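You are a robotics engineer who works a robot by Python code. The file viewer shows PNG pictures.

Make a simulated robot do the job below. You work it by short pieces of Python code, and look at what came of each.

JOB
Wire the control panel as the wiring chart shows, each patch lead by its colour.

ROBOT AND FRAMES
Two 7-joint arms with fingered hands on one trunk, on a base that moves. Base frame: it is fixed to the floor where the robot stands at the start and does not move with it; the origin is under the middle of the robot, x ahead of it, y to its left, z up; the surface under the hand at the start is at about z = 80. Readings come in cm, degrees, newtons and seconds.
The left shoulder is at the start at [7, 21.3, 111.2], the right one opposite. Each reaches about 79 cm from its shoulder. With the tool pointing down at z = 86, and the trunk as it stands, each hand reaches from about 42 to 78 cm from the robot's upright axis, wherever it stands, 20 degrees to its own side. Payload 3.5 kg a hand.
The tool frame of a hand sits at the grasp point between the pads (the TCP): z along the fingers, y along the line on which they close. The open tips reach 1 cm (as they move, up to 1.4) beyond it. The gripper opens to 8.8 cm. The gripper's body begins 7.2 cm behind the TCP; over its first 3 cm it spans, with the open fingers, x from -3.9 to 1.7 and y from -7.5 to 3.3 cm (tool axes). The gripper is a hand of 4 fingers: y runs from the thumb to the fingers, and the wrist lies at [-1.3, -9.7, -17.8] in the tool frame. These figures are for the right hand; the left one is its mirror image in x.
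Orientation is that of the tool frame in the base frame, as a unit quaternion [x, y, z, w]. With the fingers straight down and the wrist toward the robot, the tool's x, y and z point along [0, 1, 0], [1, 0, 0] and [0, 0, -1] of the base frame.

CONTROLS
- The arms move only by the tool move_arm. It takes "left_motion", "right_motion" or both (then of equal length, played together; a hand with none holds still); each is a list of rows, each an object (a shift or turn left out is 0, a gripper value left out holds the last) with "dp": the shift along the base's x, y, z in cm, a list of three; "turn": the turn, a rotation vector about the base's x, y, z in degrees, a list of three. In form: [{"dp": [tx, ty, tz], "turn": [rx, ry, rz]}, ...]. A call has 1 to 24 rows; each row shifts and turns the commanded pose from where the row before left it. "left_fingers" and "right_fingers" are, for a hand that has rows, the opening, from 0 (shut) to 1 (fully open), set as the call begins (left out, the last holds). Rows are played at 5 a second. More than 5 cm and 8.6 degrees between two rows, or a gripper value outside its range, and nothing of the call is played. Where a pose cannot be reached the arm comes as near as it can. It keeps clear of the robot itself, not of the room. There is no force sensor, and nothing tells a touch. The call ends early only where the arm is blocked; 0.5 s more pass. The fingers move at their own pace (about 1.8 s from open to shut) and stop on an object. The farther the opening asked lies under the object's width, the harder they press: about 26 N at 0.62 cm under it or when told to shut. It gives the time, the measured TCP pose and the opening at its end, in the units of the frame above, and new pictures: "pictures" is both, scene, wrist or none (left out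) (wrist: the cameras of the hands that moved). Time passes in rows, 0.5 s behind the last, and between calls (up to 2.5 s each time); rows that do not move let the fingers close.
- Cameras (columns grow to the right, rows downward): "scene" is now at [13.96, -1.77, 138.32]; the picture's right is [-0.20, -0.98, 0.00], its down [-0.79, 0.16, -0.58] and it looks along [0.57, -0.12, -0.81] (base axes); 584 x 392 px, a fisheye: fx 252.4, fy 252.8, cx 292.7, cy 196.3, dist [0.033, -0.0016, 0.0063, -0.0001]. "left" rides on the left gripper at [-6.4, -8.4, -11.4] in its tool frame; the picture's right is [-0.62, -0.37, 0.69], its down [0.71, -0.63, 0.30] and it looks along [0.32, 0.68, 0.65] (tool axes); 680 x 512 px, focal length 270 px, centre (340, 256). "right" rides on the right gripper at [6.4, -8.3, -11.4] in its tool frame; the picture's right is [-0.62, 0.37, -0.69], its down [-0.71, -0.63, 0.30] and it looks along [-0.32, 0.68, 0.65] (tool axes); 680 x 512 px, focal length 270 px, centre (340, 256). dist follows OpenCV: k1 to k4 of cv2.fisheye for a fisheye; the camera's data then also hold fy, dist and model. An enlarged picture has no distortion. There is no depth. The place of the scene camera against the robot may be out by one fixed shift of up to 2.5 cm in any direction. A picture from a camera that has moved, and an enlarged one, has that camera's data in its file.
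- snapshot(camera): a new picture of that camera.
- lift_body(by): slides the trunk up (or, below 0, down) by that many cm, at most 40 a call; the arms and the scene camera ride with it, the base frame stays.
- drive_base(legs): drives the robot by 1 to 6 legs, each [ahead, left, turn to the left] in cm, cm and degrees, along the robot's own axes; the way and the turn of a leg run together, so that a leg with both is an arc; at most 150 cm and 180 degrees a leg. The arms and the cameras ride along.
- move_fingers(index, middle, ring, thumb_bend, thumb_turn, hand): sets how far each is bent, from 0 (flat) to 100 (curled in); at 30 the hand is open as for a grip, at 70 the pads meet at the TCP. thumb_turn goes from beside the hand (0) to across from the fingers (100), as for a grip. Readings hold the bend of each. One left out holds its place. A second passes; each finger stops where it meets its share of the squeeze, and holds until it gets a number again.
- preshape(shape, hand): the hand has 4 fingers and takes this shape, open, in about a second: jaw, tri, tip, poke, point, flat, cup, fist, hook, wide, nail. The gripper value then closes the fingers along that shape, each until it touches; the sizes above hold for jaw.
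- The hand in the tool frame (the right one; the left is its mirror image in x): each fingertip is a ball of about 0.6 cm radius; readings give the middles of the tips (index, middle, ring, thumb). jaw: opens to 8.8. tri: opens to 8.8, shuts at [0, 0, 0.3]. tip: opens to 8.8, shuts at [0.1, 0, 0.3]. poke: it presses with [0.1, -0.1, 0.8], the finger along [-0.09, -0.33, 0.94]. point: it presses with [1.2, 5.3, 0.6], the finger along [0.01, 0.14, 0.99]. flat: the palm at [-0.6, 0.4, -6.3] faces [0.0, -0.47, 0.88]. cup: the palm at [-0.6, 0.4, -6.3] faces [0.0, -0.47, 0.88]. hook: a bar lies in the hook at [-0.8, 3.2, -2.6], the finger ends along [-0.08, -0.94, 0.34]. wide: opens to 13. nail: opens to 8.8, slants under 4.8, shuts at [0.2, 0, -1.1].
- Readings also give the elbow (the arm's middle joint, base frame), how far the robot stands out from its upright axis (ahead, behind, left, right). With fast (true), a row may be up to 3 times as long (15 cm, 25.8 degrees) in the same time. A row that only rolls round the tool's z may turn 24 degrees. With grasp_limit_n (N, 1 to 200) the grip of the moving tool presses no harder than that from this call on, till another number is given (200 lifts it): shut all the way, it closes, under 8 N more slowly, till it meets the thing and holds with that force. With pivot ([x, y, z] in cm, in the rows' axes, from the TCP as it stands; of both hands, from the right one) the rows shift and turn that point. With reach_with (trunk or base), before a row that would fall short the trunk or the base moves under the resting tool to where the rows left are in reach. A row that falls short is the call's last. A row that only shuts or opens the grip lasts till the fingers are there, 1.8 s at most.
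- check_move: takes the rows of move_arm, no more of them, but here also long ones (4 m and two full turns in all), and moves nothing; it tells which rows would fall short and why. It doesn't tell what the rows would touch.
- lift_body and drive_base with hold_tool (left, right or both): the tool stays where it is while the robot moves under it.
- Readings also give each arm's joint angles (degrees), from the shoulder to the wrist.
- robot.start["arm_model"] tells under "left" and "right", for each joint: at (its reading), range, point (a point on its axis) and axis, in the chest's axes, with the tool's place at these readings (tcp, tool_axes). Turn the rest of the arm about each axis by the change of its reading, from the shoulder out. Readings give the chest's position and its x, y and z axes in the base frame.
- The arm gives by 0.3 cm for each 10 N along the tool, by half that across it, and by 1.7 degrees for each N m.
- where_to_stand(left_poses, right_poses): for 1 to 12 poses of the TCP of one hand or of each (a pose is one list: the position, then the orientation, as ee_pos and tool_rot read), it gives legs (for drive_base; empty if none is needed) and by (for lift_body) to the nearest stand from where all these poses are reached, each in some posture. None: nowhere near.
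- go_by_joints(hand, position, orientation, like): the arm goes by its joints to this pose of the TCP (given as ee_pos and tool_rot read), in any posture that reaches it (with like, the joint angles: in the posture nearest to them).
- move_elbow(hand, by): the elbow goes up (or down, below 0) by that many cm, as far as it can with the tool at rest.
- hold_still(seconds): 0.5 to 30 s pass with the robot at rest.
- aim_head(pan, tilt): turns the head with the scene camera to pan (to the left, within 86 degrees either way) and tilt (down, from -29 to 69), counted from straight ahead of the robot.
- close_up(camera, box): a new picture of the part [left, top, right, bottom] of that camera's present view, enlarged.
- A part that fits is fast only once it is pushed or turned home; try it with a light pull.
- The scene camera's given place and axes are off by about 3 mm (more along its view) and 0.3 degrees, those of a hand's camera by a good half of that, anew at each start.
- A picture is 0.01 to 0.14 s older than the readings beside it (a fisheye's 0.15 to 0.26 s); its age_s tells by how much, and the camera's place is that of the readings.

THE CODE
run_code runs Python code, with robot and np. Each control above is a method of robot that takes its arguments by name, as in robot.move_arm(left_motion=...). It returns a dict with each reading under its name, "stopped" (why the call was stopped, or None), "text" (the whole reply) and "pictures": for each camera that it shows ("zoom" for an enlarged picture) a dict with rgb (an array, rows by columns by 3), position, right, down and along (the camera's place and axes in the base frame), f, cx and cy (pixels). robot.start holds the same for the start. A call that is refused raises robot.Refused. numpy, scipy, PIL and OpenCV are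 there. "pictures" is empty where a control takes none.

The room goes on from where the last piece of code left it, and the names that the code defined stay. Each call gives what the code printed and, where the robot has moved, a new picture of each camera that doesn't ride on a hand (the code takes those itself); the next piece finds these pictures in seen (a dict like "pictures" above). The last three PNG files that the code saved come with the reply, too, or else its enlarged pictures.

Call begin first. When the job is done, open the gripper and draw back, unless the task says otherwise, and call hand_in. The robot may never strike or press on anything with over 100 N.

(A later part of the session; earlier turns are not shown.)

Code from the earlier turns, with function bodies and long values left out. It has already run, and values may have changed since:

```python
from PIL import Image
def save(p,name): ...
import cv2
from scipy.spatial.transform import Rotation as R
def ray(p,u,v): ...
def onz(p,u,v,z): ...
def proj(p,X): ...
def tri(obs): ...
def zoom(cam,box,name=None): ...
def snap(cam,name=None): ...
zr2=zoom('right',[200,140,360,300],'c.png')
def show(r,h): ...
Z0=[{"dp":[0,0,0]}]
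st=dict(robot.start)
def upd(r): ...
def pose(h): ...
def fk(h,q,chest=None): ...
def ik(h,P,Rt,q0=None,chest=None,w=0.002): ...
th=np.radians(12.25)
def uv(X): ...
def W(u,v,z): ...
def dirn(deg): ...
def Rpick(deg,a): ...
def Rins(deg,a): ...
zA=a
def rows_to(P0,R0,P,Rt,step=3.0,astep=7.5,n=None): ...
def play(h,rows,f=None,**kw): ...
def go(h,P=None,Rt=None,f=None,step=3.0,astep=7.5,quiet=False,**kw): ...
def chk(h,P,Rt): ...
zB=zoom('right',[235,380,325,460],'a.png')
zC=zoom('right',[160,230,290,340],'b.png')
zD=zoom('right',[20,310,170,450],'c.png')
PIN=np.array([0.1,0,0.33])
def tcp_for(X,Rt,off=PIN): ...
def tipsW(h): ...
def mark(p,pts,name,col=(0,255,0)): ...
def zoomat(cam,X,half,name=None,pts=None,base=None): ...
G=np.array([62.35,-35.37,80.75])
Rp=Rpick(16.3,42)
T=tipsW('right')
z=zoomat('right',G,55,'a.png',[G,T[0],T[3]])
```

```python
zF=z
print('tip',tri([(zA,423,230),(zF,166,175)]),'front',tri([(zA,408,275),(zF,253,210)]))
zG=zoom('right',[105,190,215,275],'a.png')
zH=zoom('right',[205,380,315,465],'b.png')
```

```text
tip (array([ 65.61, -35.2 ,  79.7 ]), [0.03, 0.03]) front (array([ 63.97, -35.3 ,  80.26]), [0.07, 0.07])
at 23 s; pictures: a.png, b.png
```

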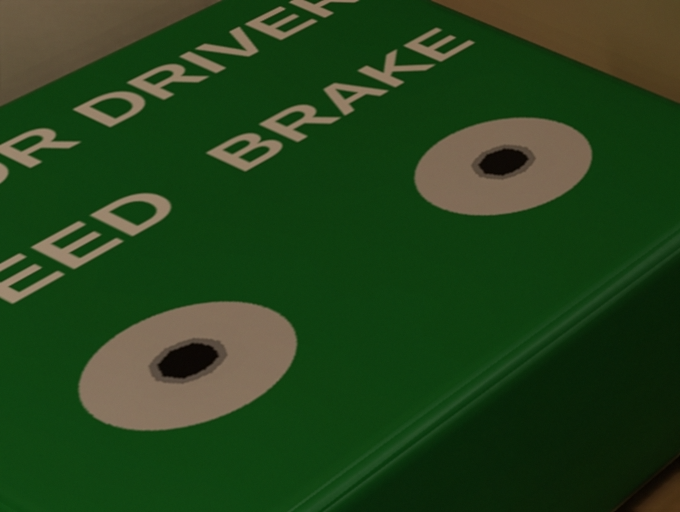

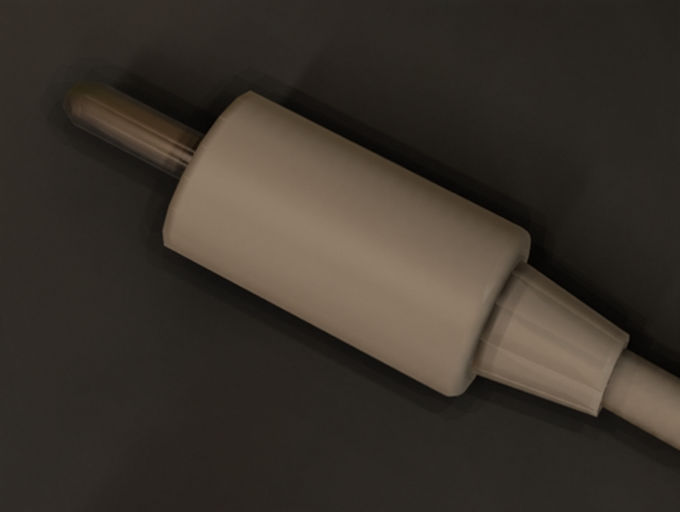

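```python
print('w1 tip',tri([(zB,127,175),(zH,63,101)]),'front',tri([(zB,235,223),(zH,208,167)]),'rel',tri([(zB,530,361),(zH,613,374)]))
print('SPEED',tri([(zC,155,347),(zG,188,361)]),'BRAKE',tri([(zC,307,206),(zG,503,162)]))
print('w2 tip',tri([(zC,629,499),(zF,166,175)]))
for zz_ in (80.65,80.8): print([onz(zF,*p,zz_) for p in [(166,175),(253,210),(340,247)]])
print(zG['position'],zC['position'])
```

```text
w1 tip (array([ 63.08, -28.89,  81.4 ]), [0.1, 0.1]) front (array([ 61.77, -29.27,  81.62]), [0.12, 0.12]) rel (array([ 59.34, -31.32,  74.32]), [0.1, 0.1])
SPEED (array([ 71.22, -30.44,  84.42]), [0.09, 0.09]) BRAKE (array([ 71.89, -33.82,  84.48]), [0.07, 0.07])
w2 tip (array([ 64.28, -34.13,  82.17]), [0.03, 0.03])
[array([ 65.1 , -34.82,  80.65]), array([ 63.81, -35.21,  80.65]), array([ 62.53, -35.56,  80.65])]
[array([ 65.02, -34.75,  80.8 ]), array([ 63.74, -35.14,  80.8 ]), array([ 62.48, -35.49,  80.8 ])]
[ 56.98 -28.4   95.5 ] [ 55.97 -26.73 102.72]
at 23 s; pictures: none, as the robot has not moved
```

```python
def camT(h,p):
    P,Rt=pose(h);return Rt.inv().apply(p['position']-P),Rt.inv()*R.from_matrix(np.c_[p['right'],p['down'],p['along']])
CT={'left':camT('left',snap('left')),'right':camT('right',snap('right'))};print(CT['left'][0],CT['right'][0])
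Rnat=R.from_matrix(np.c_[[0,1,0],[1,0,0],[0,0,-1]])
def lookpose(h,C,T,off=(0.3,-0.55),roll=0):
    dt=CT[h][1].apply([off[0],off[1],1]);dt/=np.linalg.norm(dt)
    d0=Rnat.apply(dt);d=np.array(T,float)-C;d/=np.linalg.norm(d)
    az=np.arctan2(d[1],d[0])-np.arctan2(d0[1],d0[0]);R1=R.from_rotvec([0,0,az])*Rnat
    d1=R1.apply(dt);ax=np.cross(d1,d);R2=R.from_rotvec(ax/np.linalg.norm(ax)*np.arctan2(np.linalg.norm(ax),d1@d))*R1
    R2=R.from_rotvec(d*np.radians(roll))*R2
    return np.array(C,float)-R2.apply(CT[h][0]),R2
PL,RL=lookpose('left',W(53,-8,99),W(60,-46,83),off=(0.3,-0.45))
print(uv(PL),RL.as_matrix(),'wrist',uv(PL+RL.apply([1.3,-9.7,-17.8])))
q,e,pts=ik('left',PL,RL);print(q,e,uv(pts[3]))
upd(robot.preshape(shape='fist',hand='left'))
chk('left',PL,RL)
```

```text
[ -6.23  -8.17 -11.32] [  6.37  -8.34 -11.33]
[ 62.43 -16.14  90.14] [[ 0.83  0.55  0.11]
 [ 0.56 -0.78 -0.27]
 [-0.06  0.29 -0.96]] wrist [ 59.05  -1.97 104.3 ]
[107.77   8.56  35.9   65.27 -10.36 -17.53 -53.69] 0.0017735862031780525 [ 40.11  15.97 117.94]
every row is in reach
left fingertips at the last pose, as now bent (base frame): [[63.2, -1.1, 94.5], [64.2, -0.4, 94.2], [65.1, 0.6, 94.5], [63.8, -4.4, 92.4]]
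at 24 s; pictures: scene
```

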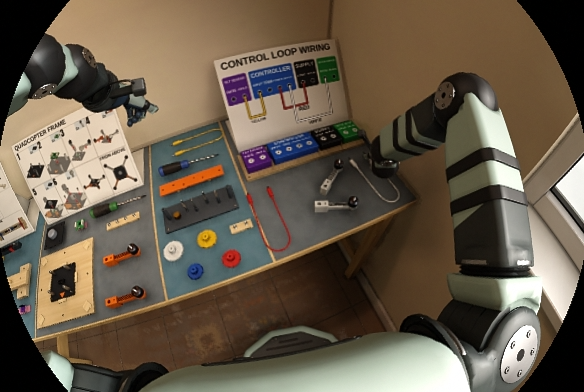

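```python
go('left',PL+[0,0,1],RL)
wl=snap('left','a.png');T=tipsW('right')
zI=zoomat('left',G+[0,0,1],42,'b.png',[G,T[0],T[3]],base=wl)
print(camT('left',wl)[0],camT('right',snap('right'))[0],T)
```

```text
left at [64.44 -2.48 91.02] err [ 0.01  0.05 -0.12] [-0.09  0.19  0.05] gap 8.07 q [110.   9.  36.  67. -10. -18. -53.] elbow uv [ 39.81  16.42 118.72] t 27.7
[ -6.19  -8.29 -11.44] [  6.36  -8.34 -11.35] [[ 62.9  -37.28  82.52]
 [ 58.99 -36.06  85.19]
 [ 57.39 -36.27  84.88]
 [ 61.65 -33.57  82.54]]
at 28 s; pictures: scene, a.png, b.png
```

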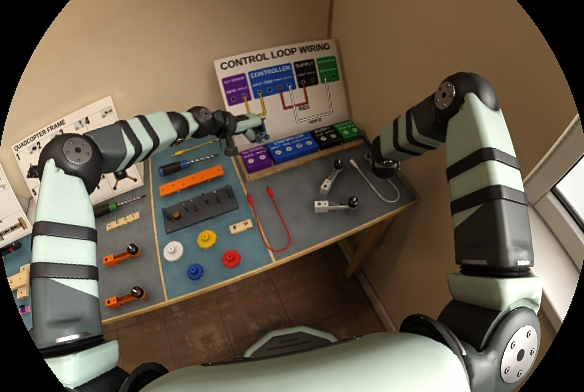

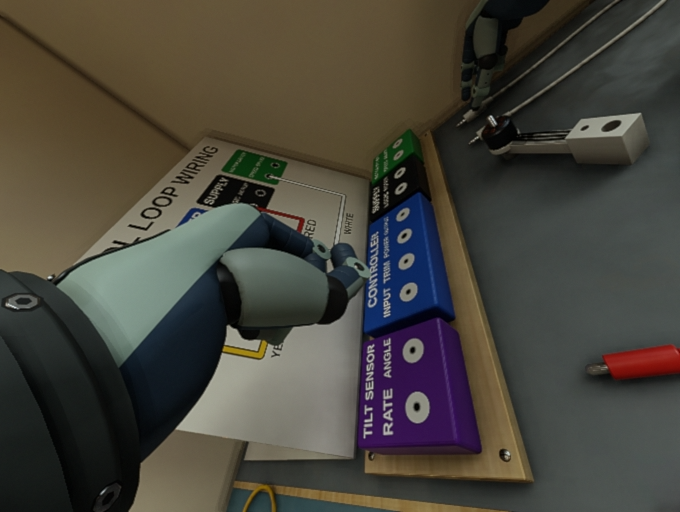

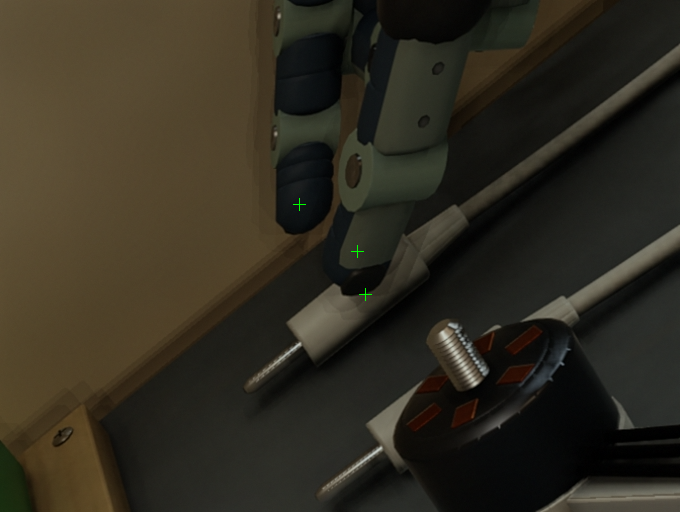

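```python
tp=tri([(zI,245,389),(zF,166,175),(zA,423,230)]);fr=tri([(zI,303,345),(zF,253,210),(zA,408,275)]);rl=tri([(zI,463,213),(zA,370,415)])
print(tp,fr,rl,np.linalg.norm(tp[0]-fr[0]))
print('w1',tri([(zI,318,496),(zH,63,101),(zB,127,175)]))
print('index ball',tri([(zI,303,205),(zF,415,80)]),T[0])
```

```text
(array([ 65.07, -34.8 ,  80.64]), [0.08, 0.03, 0.11]) (array([ 63.77, -35.14,  80.63]), [0.03, 0.07, 0.09]) (array([ 60.26, -36.11,  80.69]), [0.04, 0.04]) 1.3395732263998898
w1 (array([ 63.36, -28.93,  80.74]), [0.06, 0.09, 0.13])
index ball (array([ 62.82, -37.27,  82.45]), [0.02, 0.02]) [ 62.9  -37.28  82.52]
at 28 s; pictures: none, as the robot has not moved
```

```python
G=np.array([62.42,-35.54,80.75]);Rp=Rpick(15.5,42)
go('right',tcp_for(G+[0,0,0.5],Rp),Rp,step=0.7,f=0.26)
go('right',tcp_for(G,Rp),Rp,step=0.3)
T=tipsW('right');print(T,st['right_fingertips'])
z=zoomat('right',G,55,'a.png',[G,T[0],T[3]]);z=zoomat('left',G+[0,0,1],42,'b.png',[G,T[0],T[3]])
```

```text
right at [ 62.19 -35.48  81.17] err [ 0.05  0.14 -0.26] [-0.19 -0.28  0.17] gap 2.31 q [113.  16.   7.  93.  29.  33.  74.] elbow uv [ 26.94 -35.6  119.69] t 28.5
right at [ 61.97 -35.58  81.08] err [-0.17  0.04  0.15] [-0.12  0.25  0.1 ] gap 2.38 q [113.  16.   7.  93.  28.  33.  74.] elbow uv [ 26.83 -35.55 119.74] t 29.1
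[[ 62.73 -37.27  80.93]
 [ 58.8  -36.18  83.51]
 [ 57.34 -36.27  83.14]
 [ 61.6  -33.77  80.89]] [[0.11, 1.83, 0.3], [-0.78, -0.27, -3.95], [-2.09, -0.58, -4.63], [-0.03, -1.84, 0.23]]
at 29 s; pictures: scene, a.png, b.png
```

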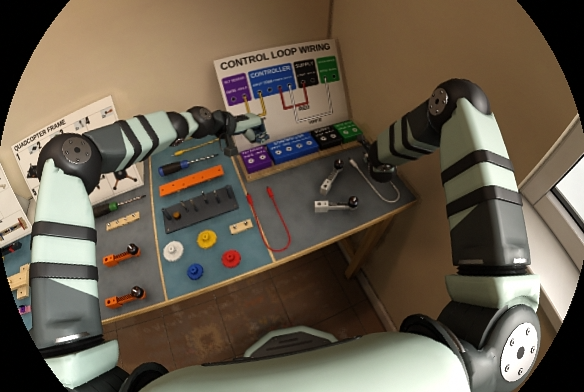

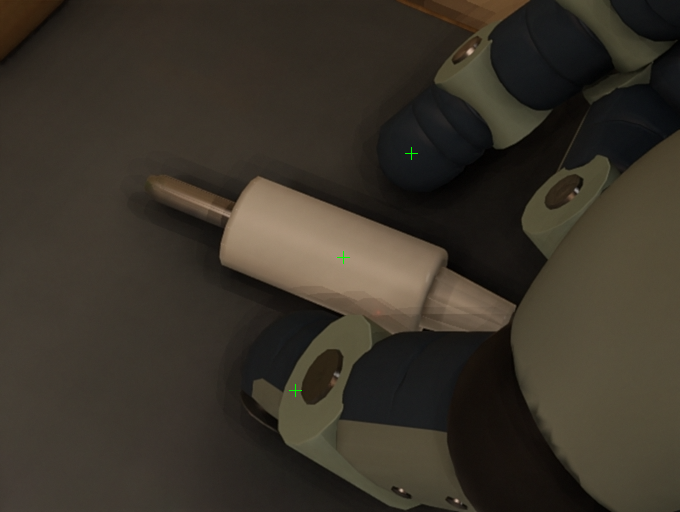

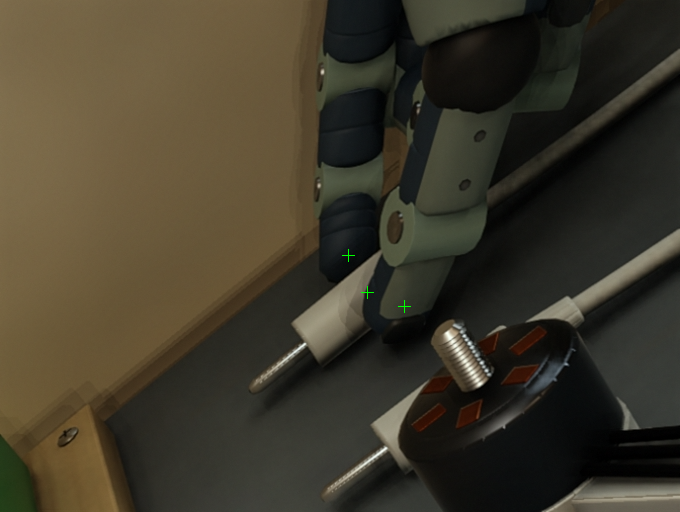

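```python
def rel(h,d,turn=(0,0,0),n=1,f=None,pad=0,quiet=False,**kw):
    P0,R0=pose(h)
    rows=[{'dp':(np.array(d,float)/n).tolist(),'turn':(np.array(turn,float)/n).tolist()} for _ in range(n)]+Z0*pad
    r=play(h,rows,f,**kw);P1,R1=pose(h)
    if not quiet: print(h,'at',P1,'moved',P1-P0,np.degrees((R1*R0.inv()).as_rotvec()),'gap',st[h+'_finger_gap'],'tips',st[h+'_fingertips'][0],st[h+'_fingertips'][3],'t',st['time_s'])
    return r
rel('right',[0.2,0.03,-0.2],n=2,pad=1)
print(tipsW('right'))
rel('right',[0,0,0],n=8,f=0.0,grasp_limit_n=6)
T=tipsW('right');print(T)
z=zoomat('right',G,55,'a.png',[T[0],T[3]]);z=zoomat('left',G+[0,0,1],42,'b.png',[T[0],T[3]])
```

```text
right at [ 62.34 -35.65  80.96] moved [ 0.37 -0.07 -0.12] [-0.14 -0.06  0.08] gap 2.39 tips [-0.07, 1.87, 0.31] [0.06, -1.8, 0.24] t 29.8
[[ 62.99 -37.41  80.69]
 [ 59.17 -36.25  83.39]
 [ 57.71 -36.34  83.02]
 [ 62.05 -33.86  80.81]]
right at [ 62.34 -35.6   80.94] moved [ 0.    0.05 -0.02] [0. 0. 0.] gap 0.69 tips [0.09, 0.81, 0.26] [0.12, -1.15, 0.22] t 31.9
[[ 62.79 -36.32  80.81]
 [ 58.74 -36.26  84.08]
 [ 57.3  -36.43  83.47]
 [ 62.26 -34.43  80.85]]
at 32 s; pictures: scene, a.png, b.png
```

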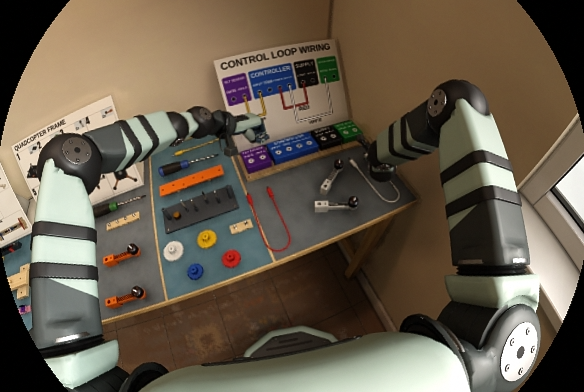

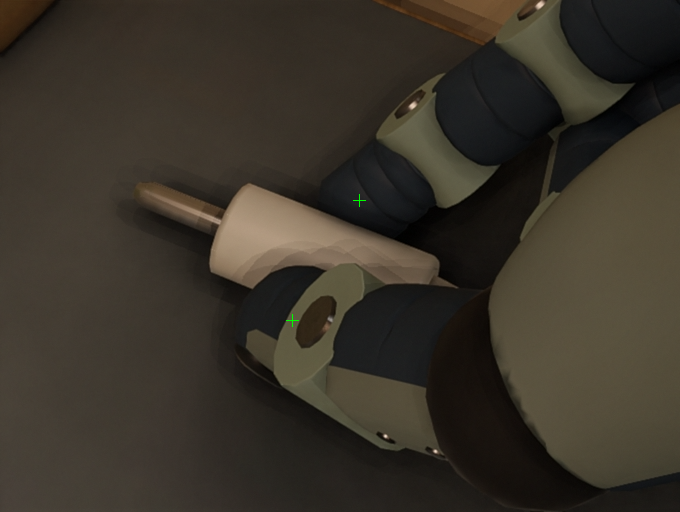

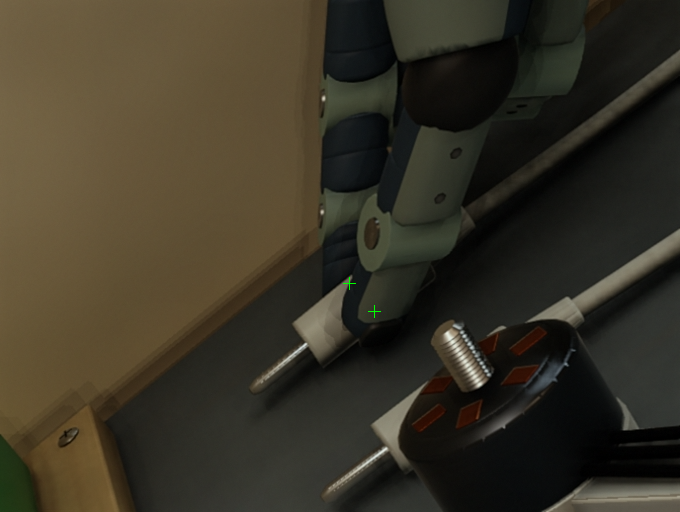

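```python
rel('right',[0,0,0],n=3,f=0.0,grasp_limit_n=12)
rel('right',[0,0,2.0],n=4,pad=1)
T=tipsW('right');print(T)
z=zoomat('right',T[0]/2+T[3]/2,55,'a.png',[T[0],T[3]]);z=zoomat('left',T[0]/2+T[3]/2,42,'b.png',[T[0],T[3]])
```

```text
right at [ 62.32 -35.56  80.91] moved [-0.02  0.04 -0.03] [ 0.14  0.06 -0.08] gap 0.5 tips [0.42, 0.69, 0.37] [0.15, -1.03, 0.26] t 32.7
right at [ 62.35 -35.62  82.8 ] moved [ 0.03 -0.06  1.89] [-0.15 -0.02  0.07] gap 0.06 tips [0.09, 0.43, 0.27] [-0.04, -0.33, 0.21] t 34.3
[[ 62.7  -35.97  82.66]
 [ 58.98 -36.2   85.47]
 [ 57.51 -36.31  85.11]
 [ 62.37 -35.27  82.62]]
at 34 s; pictures: scene, a.png, b.png
```

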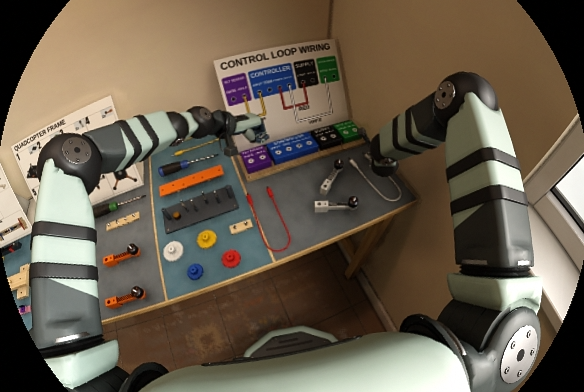

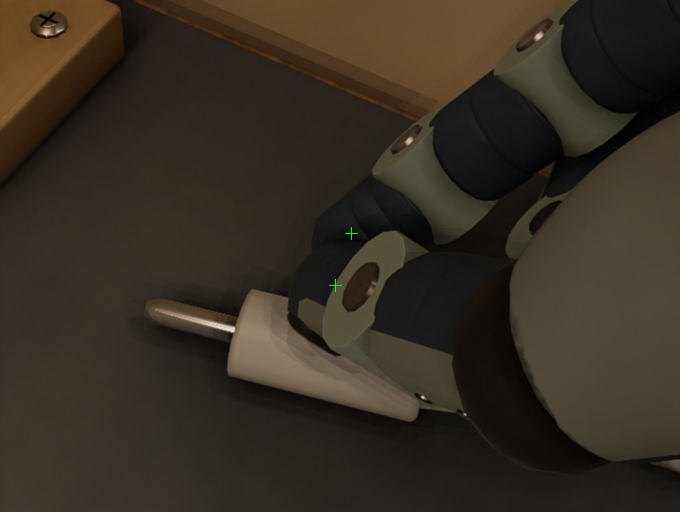

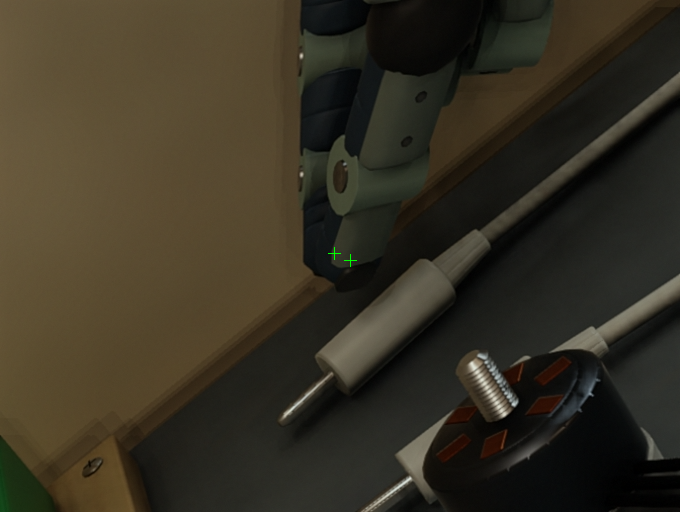

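```python
rel('right',[0,0,6],n=3,f=0.2)
Rn=R.from_rotvec([0,0,th])*Rnat
go('right',W(50,-31,97),Rn)
ims=[]
for sh,g in [('tip',0.14),('nail',0.14),('nail',0.3)]:
    upd(robot.preshape(shape=sh,hand='right'))
    rel('right',[0,0,0],n=8,f=g)
    P,Rt=pose('right');T=tipsW('right')
    z=zoomat('left',P+[0,0,2],60,'abc'[len(ims)]+'.png',[T[0],T[3],T[1],T[2],P]);ims.append(z)
```

```text
right at [ 62.25 -35.59  88.65] moved [-0.1   0.03  5.85] [ 0.15  0.02 -0.07] gap 1.73 tips [0.04, 1.53, 0.34] [0.03, -1.51, 0.24] t 35.4
right at [ 55.56 -19.78  97.2 ] err [ 0.12 -0.09  0.2 ] [ 0.09 -0.07  0.18] gap 1.73 q [150.   4.  -2. 108.  -8.  -5. -14.] elbow uv [ 18.89 -27.92 135.26] t 38.5
right at [ 55.56 -19.8   97.18] moved [0. 0. 0.] [0. 0. 0.] gap 1.12 tips [0.14, 1.23, 0.46] [0.07, -1.22, 0.21] t 42.3
right at [ 55.56 -19.8   97.18] moved [0. 0. 0.] [0. 0. 0.] gap 1.29 tips [0.17, 1.17, -1.05] [0.2, -1.27, -1.17] t 46.6
right at [ 55.56 -19.8   97.18] moved [0. 0. 0.] [0. 0. 0.] gap 2.74 tips [0.08, 1.91, -1.09] [0.03, -2.02, -1.16] t 50.3
at 50 s; pictures: scene, a.png, b.png, c.png
```

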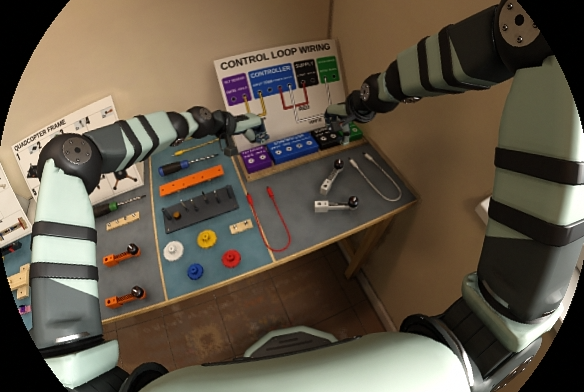

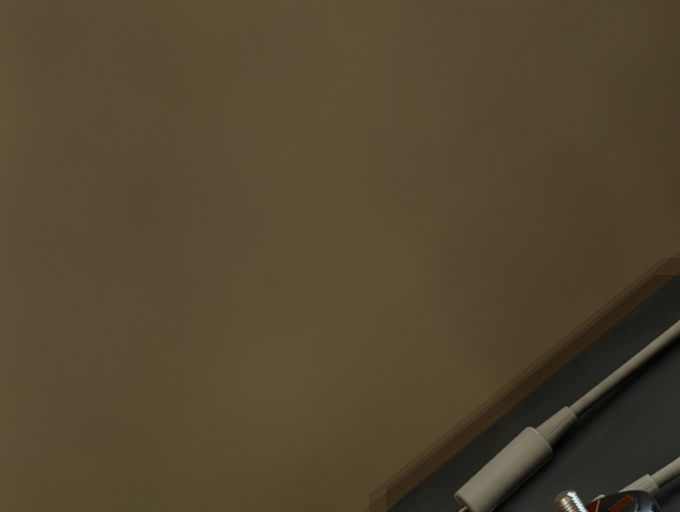

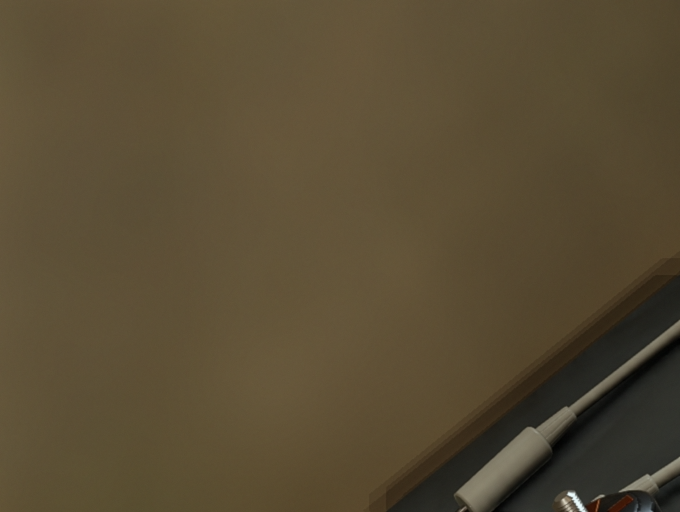

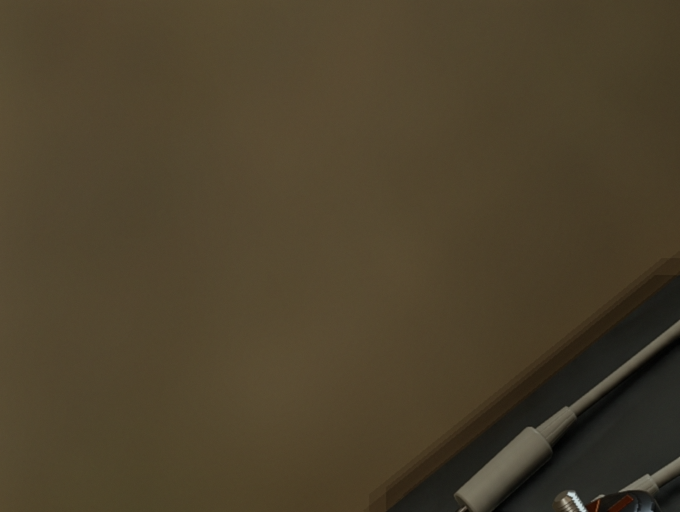

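```python
PL2,RL2=lookpose('left',W(50,-4,100),W(50,-31,98),off=(0.55,-0.2))
print(uv(PL2),'wrist',uv(PL2+RL2.apply([1.3,-9.7,-17.8])))
chk('left',PL2,RL2)
go('left',PL2,RL2)
ims=[]
for sh,g in [('nail',0.3),('nail',0.12),('tip',0.12)]:
    if st['right_shape']!=sh: upd(robot.preshape(shape=sh,hand='right'))
    rel('right',[0,0,0],n=8,f=g)
    P,Rt=pose('right');T=tipsW('right')
    z=zoomat('left',P+[0,0,2],55,'abc'[len(ims)]+'.png',[T[0],T[3],T[1],T[2],P]);ims.append(z)
```

```text
[ 58.1  -16.84  98.22] wrist [ 56.9    3.21 101.21]
every row is in reach
left fingertips at the last pose, as now bent (base frame): [[58.8, -0.4, 101.1], [60.0, 0.1, 100.6], [61.0, 1.0, 100.4], [59.0, -4.3, 100.8]]
left at [60.32 -4.19 98.11] err [-0.03 -0.06 -0.11] [-0.15 -0.15  0.14] gap 8.07 q [ 98.  25.  48.  76. -40. -14. -63.] elbow uv [ 40.7   23.28 112.86] t 52.3
right at [ 55.56 -19.77  97.18] moved [-0.01  0.    0.  ] [0. 0. 0.] gap 2.74 tips [0.08, 1.91, -1.09] [0.03, -2.02, -1.16] t 54.0
right at [ 55.56 -19.77  97.18] moved [0. 0. 0.] [0. 0. 0.] gap 1.01 tips [0.19, 1.09, -1.02] [0.24, -1.13, -1.27] t 56.8
right at [ 55.56 -19.77  97.18] moved [0. 0. 0.] [0. 0. 0.] gap 0.93 tips [-0.02, 1.26, 0.37] [0.04, -1.18, 0.29] t 60.7
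at 61 s; pictures: scene, a.png, b.png, c.png
```

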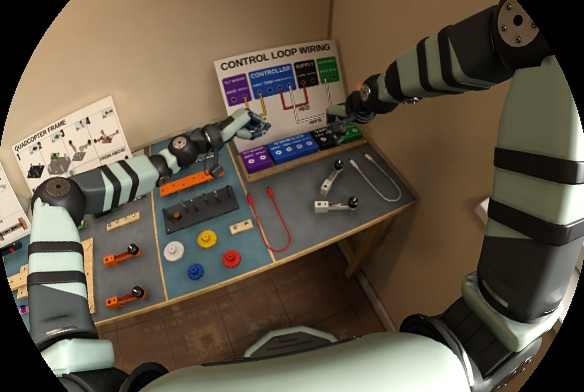

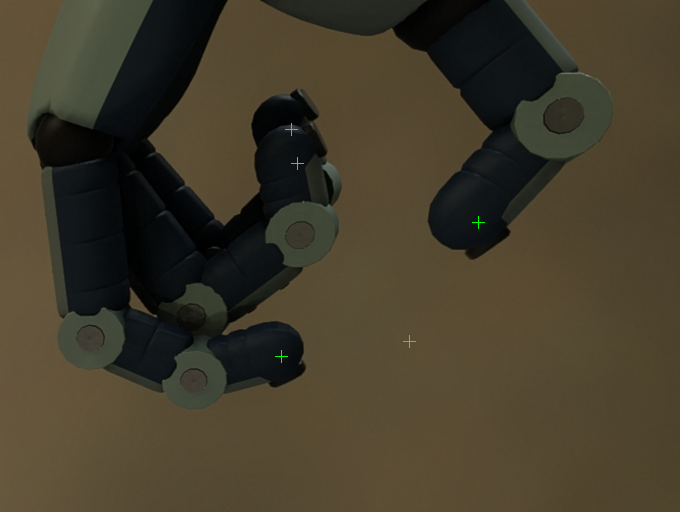

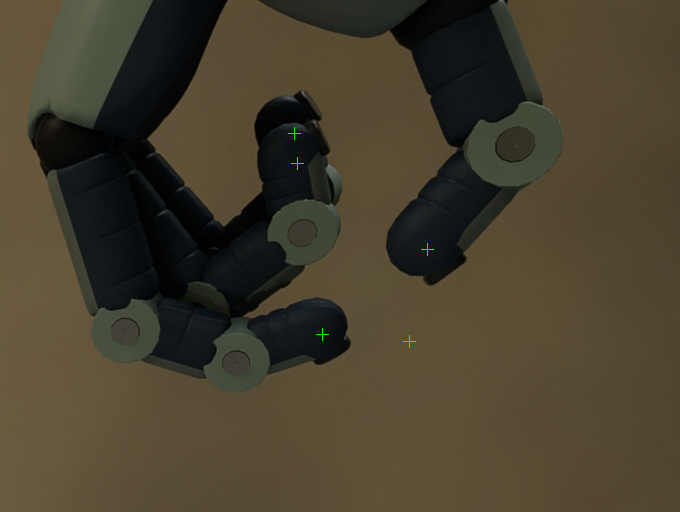

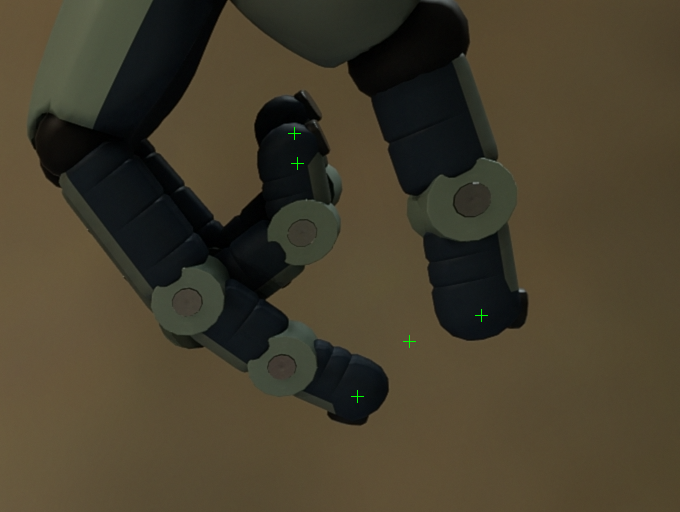

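```python
CMD={h:pose(h) for h in('left','right')}
def play(h,rows,f=None,**kw):
    r=None
    for i in range(0,len(rows),24):
        k={h+'_motion':rows[i:i+24]}
        if f is not None and i==0: k[h+'_fingers']=f
        r=upd(robot.move_arm(**k,**kw))
        P,Rt=CMD[h]
        for w in rows[i:i+24]:
            P=P+np.array(w.get('dp',[0,0,0]),float);Rt=R.from_rotvec(np.radians(w.get('turn',[0,0,0])))*Rt
        CMD[h]=(P,Rt)
        if r['stopped']: print('STOPPED',r['stopped']);CMD[h]=pose(h);break
    return r
def rep(h):
    P1,R1=pose(h);P,Rt=CMD[h]
    print(h,'at',P1,'lag',P1-P,np.degrees((R1*Rt.inv()).as_rotvec()),'gap',st[h+'_finger_gap'],'tips',st[h+'_fingertips'][0],st[h+'_fingertips'][3],'t',st['time_s'])
def go(h,P=None,Rt=None,f=None,step=3.0,astep=7.5,pad=0,arm=False,**kw):
    P0,R0=CMD[h];P=P0 if P is None else np.array(P,float);Rt=R0 if Rt is None else Rt
    r=play(h,rows_to(P0,R0,P,Rt,step,astep)+Z0*pad,f,**kw);rep(h)
    if arm: print('   q',np.round(st[h+'_joint angles']),'elbow uv',uv(st[h+'_elbow']))
    return r
def rel(h,d,turn=(0,0,0),n=1,f=None,pad=0,**kw):
    rows=[{'dp':(np.array(d,float)/n).tolist(),'turn':(np.array(turn,float)/n).tolist()} for _ in range(n)]+Z0*pad
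    r=play(h,rows,f,**kw);rep(h);return r
go('left',PL+[0,0,1],RL)
G=np.array([61.9,-35,80.65])
go('right',tcp_for(G+[0,0,7],Rp),Rp,f=0.3,arm=True)
go('right',tcp_for(G+[0,0,1.5],Rp),Rp,step=1.5,pad=1)
T=tipsW('right')
z1=zoomat('right',G,55,'a.png',[G,T[0],T[3]]);z2=zoomat('left',G+[0,0,1],42,'b.png',[G,T[0],T[3]])
```

```text
left at [64.41 -2.55 91.27] lag [-0.02 -0.02  0.13] [-0.02  0.32 -0.07] gap 8.07 tips [-0.48, -0.47, -4.85] [-1.75, 1.54, -1.59] t 62.2
right at [ 61.77 -34.94  87.97] lag [0.15 0.14 0.14] [0.33 0.16 0.27] gap 2.21 tips [0.12, 1.88, 0.41] [0.07, -1.9, 0.28] t 65.9
   q [125.  17.   7. 101.  32.  28.  73.] elbow uv [ 24.76 -35.95 125.27]
right at [ 61.76 -35.13  82.39] lag [ 0.14 -0.05  0.06] [0.33 0.16 0.27] gap 2.21 tips [0.12, 1.88, 0.41] [0.07, -1.9, 0.28] t 67.3
at 67 s; pictures: scene, a.png, b.png
```

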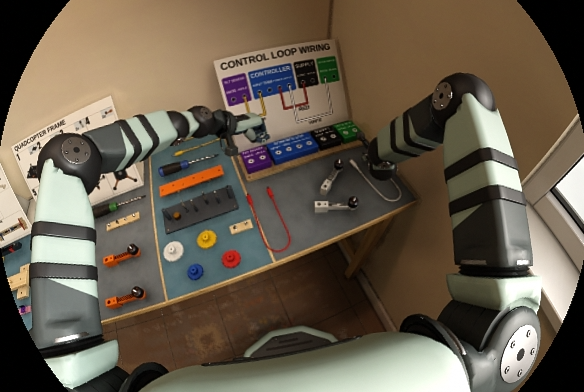

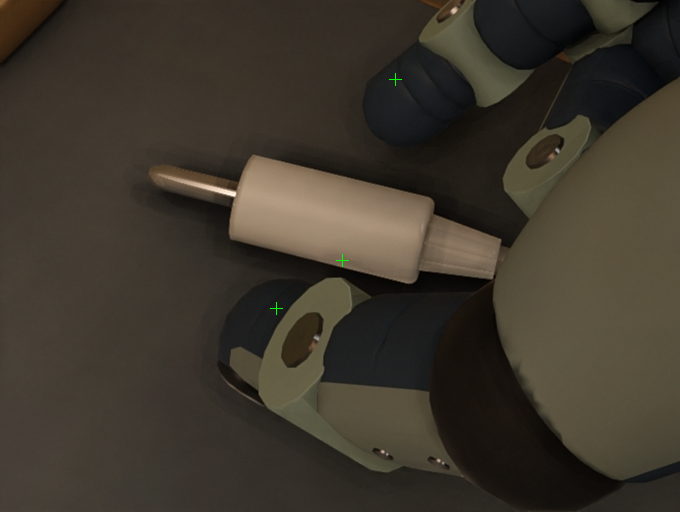

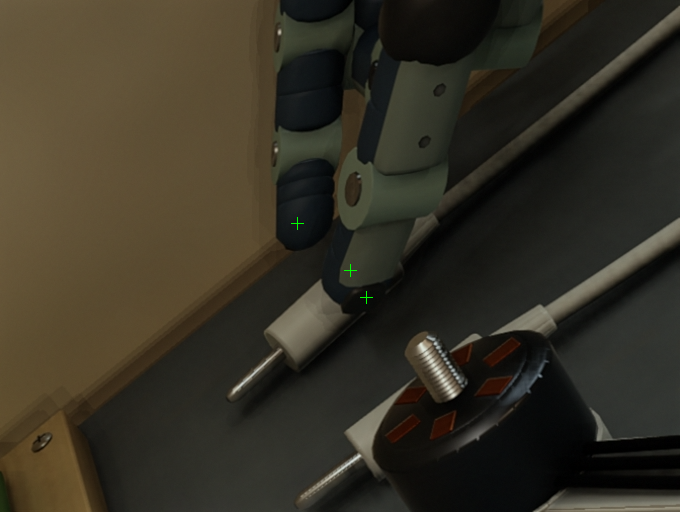

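```python
print(tri([(z1,149,175),(z2,228,399)]),tri([(z1,244,198),(z2,284,351)]))
def plugflat(z,tip,front,rel_,zc=80.63,s=1.4):
    a,b,c=[onz(z,*p,zc) for p in(tip,front,rel_)]
    d=(a-c)/np.linalg.norm(a-c);print('pin',np.linalg.norm(a-b),'body+relief',np.linalg.norm(b-c))
    return b-s*d,np.degrees(np.arctan2(d[1],d[0]))
G,dg=plugflat(z1,(149,175),(244,198),(498,258));print(G,dg)
Rp=Rpick(dg,42)
go('right',tcp_for(G+[0,0,1.2],Rp),Rp)
for dz in (0.3,0.1,-0.1,-0.25,-0.4):
    go('right',tcp_for(G+[0,0,dz],Rp),Rp,step=0.4,pad=1);print('   ',dz,tipsW('right')[[0,3],2],st['right_bend'])
T=tipsW('right')
z1=zoomat('right',G,55,'a.png',[G,T[0],T[3]]);z2=zoomat('left',G+[0,0,1],42,'b.png',[G,T[0],T[3]])
```

```text
(array([ 64.86, -34.28,  80.71]), [0.11, 0.11]) (array([ 63.61, -34.86,  80.68]), [0.08, 0.08])
pin 1.3608644766239053 body+relief 3.5528086234833096
[ 62.28 -35.48  80.63] 25.562266968679722
right at [ 62.1  -35.63  82.07] lag [ 0.09 -0.03  0.06] [ 0.62 -0.15  0.02] gap 2.21 tips [0.12, 1.88, 0.41] [0.07, -1.9, 0.28] t 68.9
right at [ 61.98 -35.63  81.15] lag [-0.03 -0.03  0.04] [ 0.66 -0.15 -0.09] gap 2.21 tips [0.12, 1.88, 0.41] [0.07, -1.9, 0.28] t 70.0
    0.3 [80.91 81.01] [57.0, 93.0, 95.0, 59.0, 100.0]
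right at [ 62.05 -35.69  80.96] lag [ 0.04 -0.09  0.05] [ 0.66 -0.15 -0.09] gap 2.21 tips [0.12, 1.88, 0.41] [0.07, -1.9, 0.28] t 70.5
    0.1 [80.72 80.82] [57.0, 93.0, 95.0, 59.0, 100.0]
right at [ 62.04 -35.59  80.88] lag [0.03 0.01 0.17] [ 0.54 -0.48  0.11] gap 2.94 tips [-0.08, 1.93, 0.24] [0.08, -2.0, 0.19] t 71.4
    -0.1 [80.64 80.8 ] [58.0, 93.0, 95.0, 57.0, 100.0]
right at [ 61.95 -35.5   80.74] lag [-0.06  0.1   0.18] [ 0.67 -0.4   0.02] gap 2.02 tips [0.05, 1.11, 0.12] [0.1, -1.08, 0.21] t 72.2
    -0.25 [80.68 80.66] [67.0, 96.0, 98.0, 62.0, 100.0]
right at [ 62.01 -35.69  80.79] lag [-0.   -0.09  0.38] [ 0.71 -0.55  0.04] gap 2.51 tips [0.08, 1.6, 0.17] [0.06, -1.64, 0.18] t 72.7
    -0.4 [80.71 80.71] [62.0, 95.0, 97.0, 59.0, 100.0]
at 73 s; pictures: scene, a.png, b.png
```

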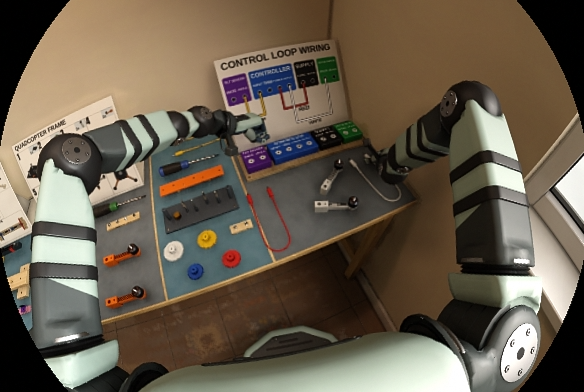

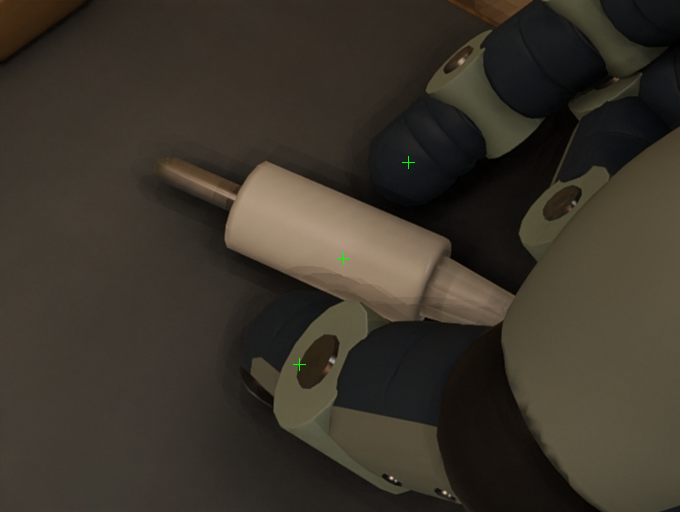

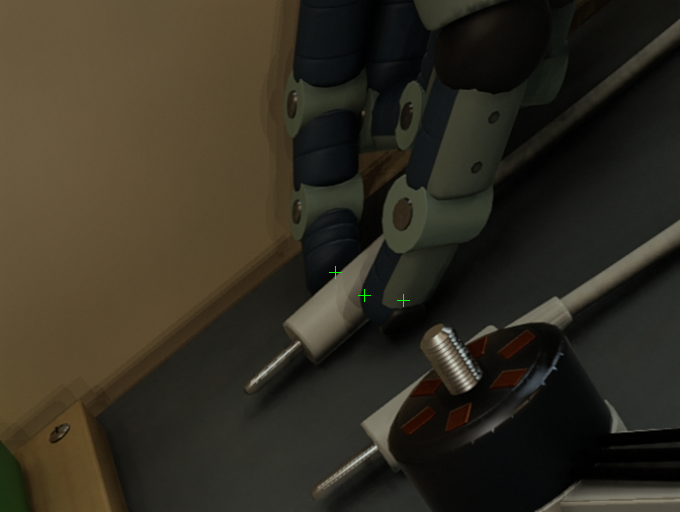

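```python
go('right',tcp_for(G+[0,0,-0.28],Rp),Rp,f=0.0,grasp_limit_n=5,pad=8)
print(tipsW('right'))
z1=zoomat('right',G,55,'a.png',[])
rel('right',[0,0,2.4],n=3,pad=3)
T=tipsW('right');print(T)
z1=zoomat('right',T[0]/2+T[3]/2,55,'b.png',[T[0],T[3]]);z2=zoomat('left',T[0]/2+T[3]/2,42,'c.png',[T[0],T[3]])
```

```text
right at [ 62.09 -35.72  80.82] lag [ 0.08 -0.12  0.29] [ 0.36 -0.47 -0.1 ] gap 1.2 tips [0.05, 1.01, 0.33] [0.16, -0.95, 0.22] t 74.6
[[ 62.76 -36.52  80.61]
 [ 58.54 -37.24  83.92]
 [ 57.25 -37.57  83.42]
 [ 61.92 -34.75  80.77]]
right at [ 62.06 -35.6   83.02] lag [0.05 0.   0.09] [ 0.63 -0.19  0.04] gap 1.2 tips [-0.01, 1.13, 0.22] [0.16, -0.95, 0.22] t 76.0
[[ 62.67 -36.56  82.84]
 [ 58.84 -36.94  85.85]
 [ 57.3  -37.35  85.45]
 [ 61.89 -34.63  82.97]]
at 76 s; pictures: scene, a.png, b.png, c.png
```

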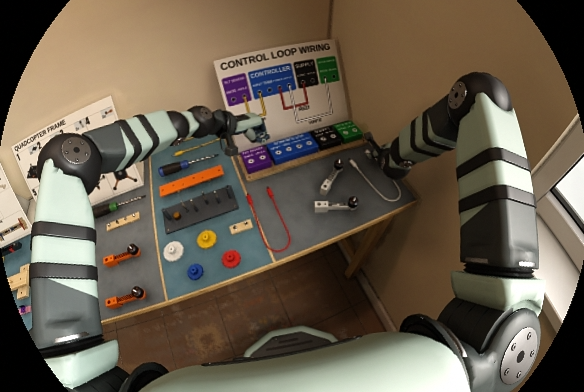

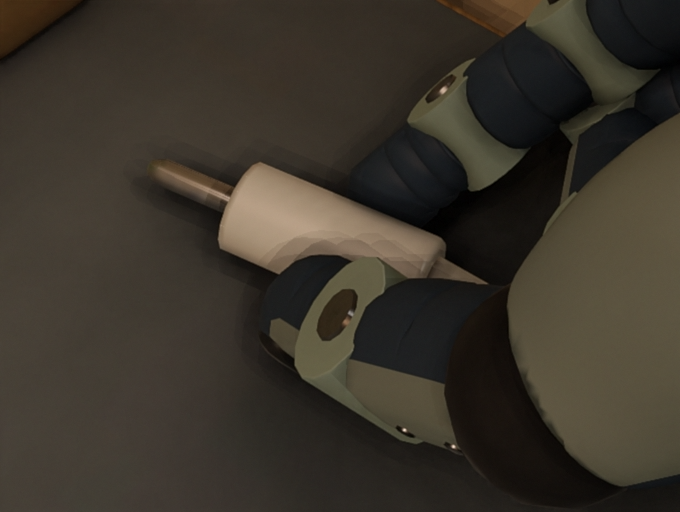

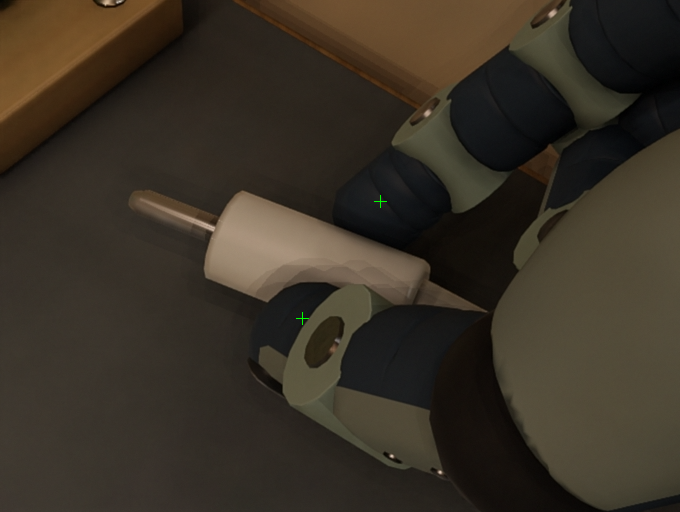

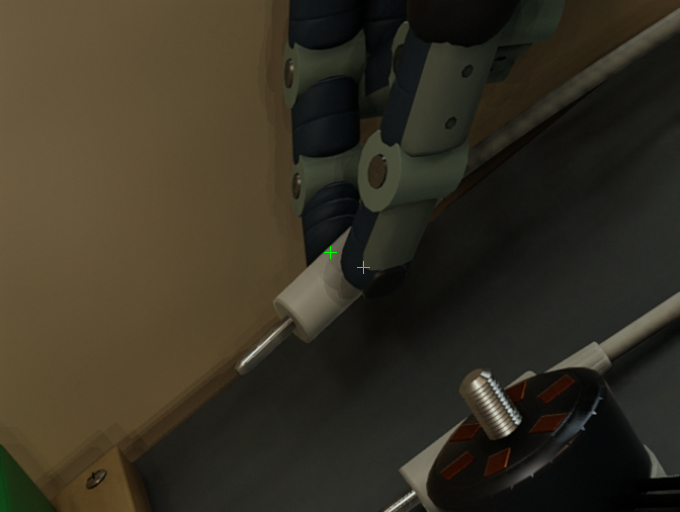

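```python
BOX=[265,262,375,345]
za=zoom('right',BOX)
rel('right',W(0,1.5,4),n=5,pad=3)
zb=zoom('right',BOX)
Image.fromarray(np.hstack([za['rgb'],zb['rgb']])).save('a.png')
T=tipsW('right')
z2=zoomat('left',T[0]/2+T[3]/2,42,'b.png',[T[0],T[3]]);snap('left','c.png');
```

```text
right at [ 61.86 -34.16  86.89] lag [ 0.17 -0.02 -0.04] [ 0.63 -0.19  0.04] gap 1.26 tips [-0.01, 1.13, 0.22] [0.16, -0.95, 0.22] t 77.7
at 78 s; pictures: scene, a.png, b.png, c.png
```

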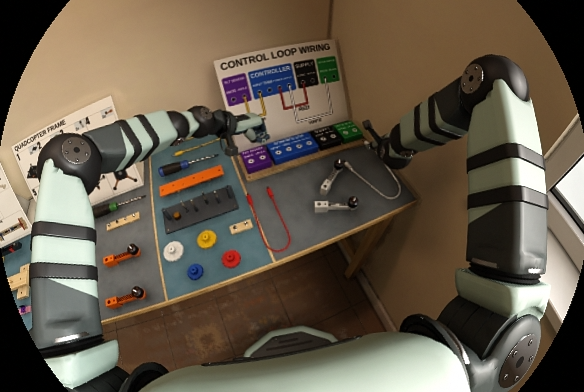

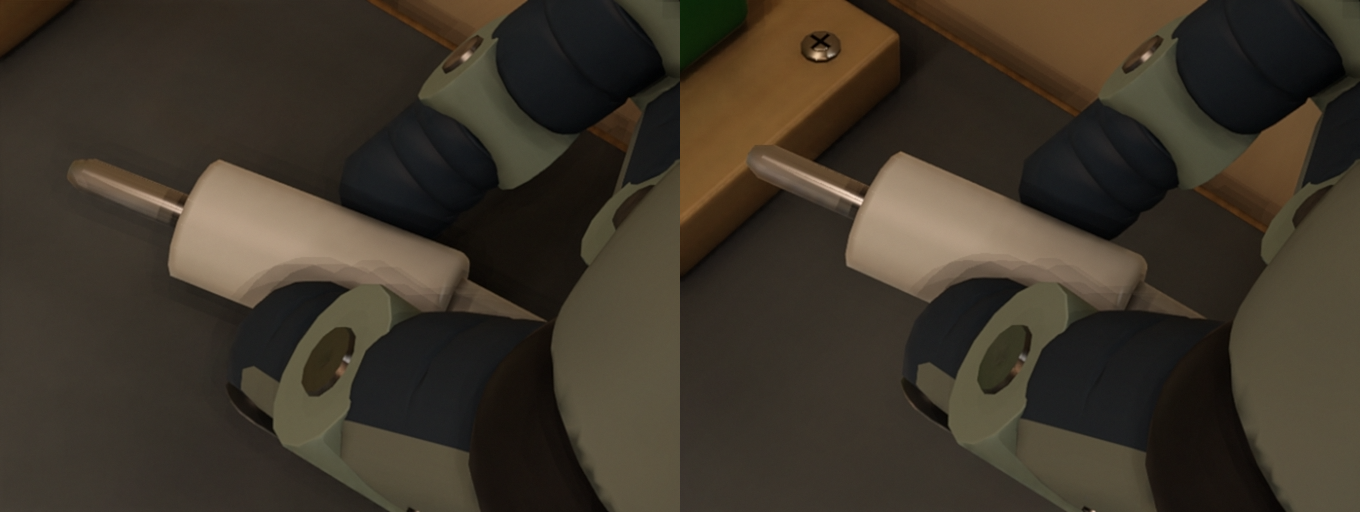

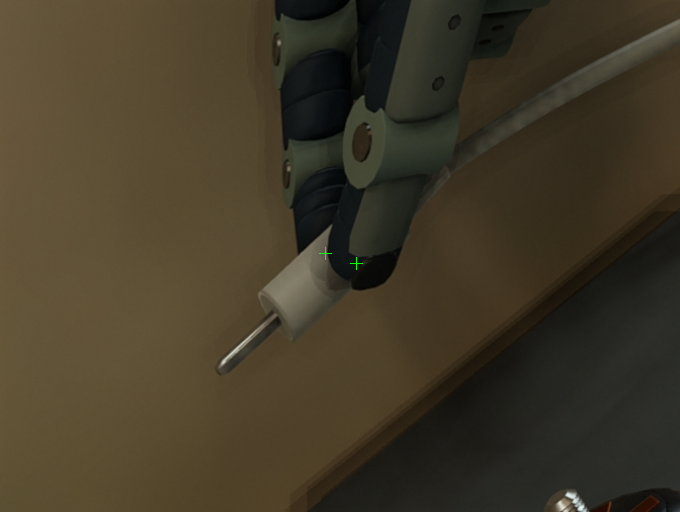

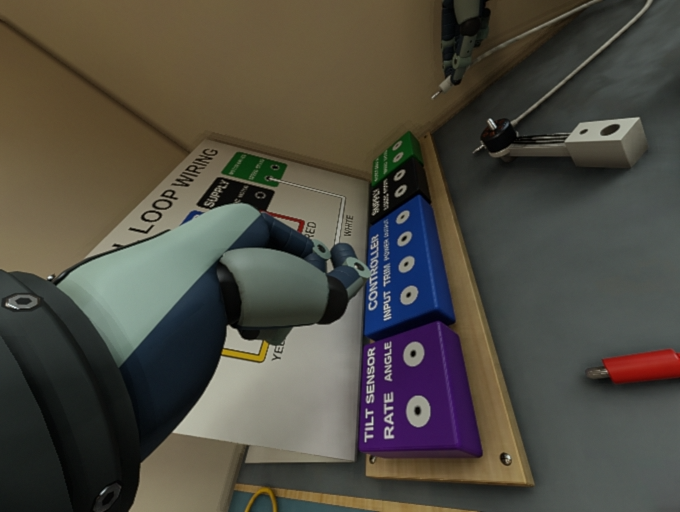

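```python
from scipy.spatial.transform import Slerp
def gopin(h,X,Rt,off=PIN,step=2.0,astep=5,pad=1,**kw):
    P0,R0=CMD[h];X0=P0+R0.apply(off);X=np.array(X,float)
    n=max(1,int(np.ceil(max(np.linalg.norm(X-X0)/step,np.degrees((Rt*R0.inv()).magnitude())/astep))))
    sl=Slerp([0,1],R.concatenate([R0,Rt]));rows=[];Pp,Rq=P0,R0
    for i in range(1,n+1):
        Ri=sl(i/n);Pi=X0+(X-X0)*i/n-Ri.apply(off)
        rows+=rows_to(Pp,Rq,Pi,Ri,n=1);Pp,Rq=Pi,Ri
    r=play(h,rows+Z0*pad,**kw);rep(h);print('   q',np.round(st[h+'_joint angles']),'elbow uv',uv(st[h+'_elbow']));return r
Ri=Rins(-45,42);Rm=Slerp([0,1],R.concatenate([CMD['right'][1],Ri]))(0.5);print(Rm.as_matrix(),np.degrees((Ri*Rp.inv()).magnitude()))
gopin('right',W(56,-44.5,89),Rm)
zb=zoom('right',BOX,'a.png')
T=tipsW('right')
z2=zoomat('left',T[0]/2+T[3]/2,42,'b.png',[T[0],T[3]]);snap('right','c.png');
```

```text
[[ 0.19  0.9   0.39]
 [ 0.98 -0.15 -0.12]
 [-0.05  0.41 -0.91]] 131.78913678914915
right at [ 64.03 -31.61  89.33] lag [0.01 0.05 0.02] [ 0.44  0.54 -0.2 ] gap 1.26 tips [-0.01, 1.13, 0.22] [0.24, -1.06, 0.18] t 81.2
   q [125.  -2. -17.  99.  -4.  33.  10.] elbow uv [ 27.5  -27.32 125.89]
at 81 s; pictures: scene, a.png, b.png, c.png
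```

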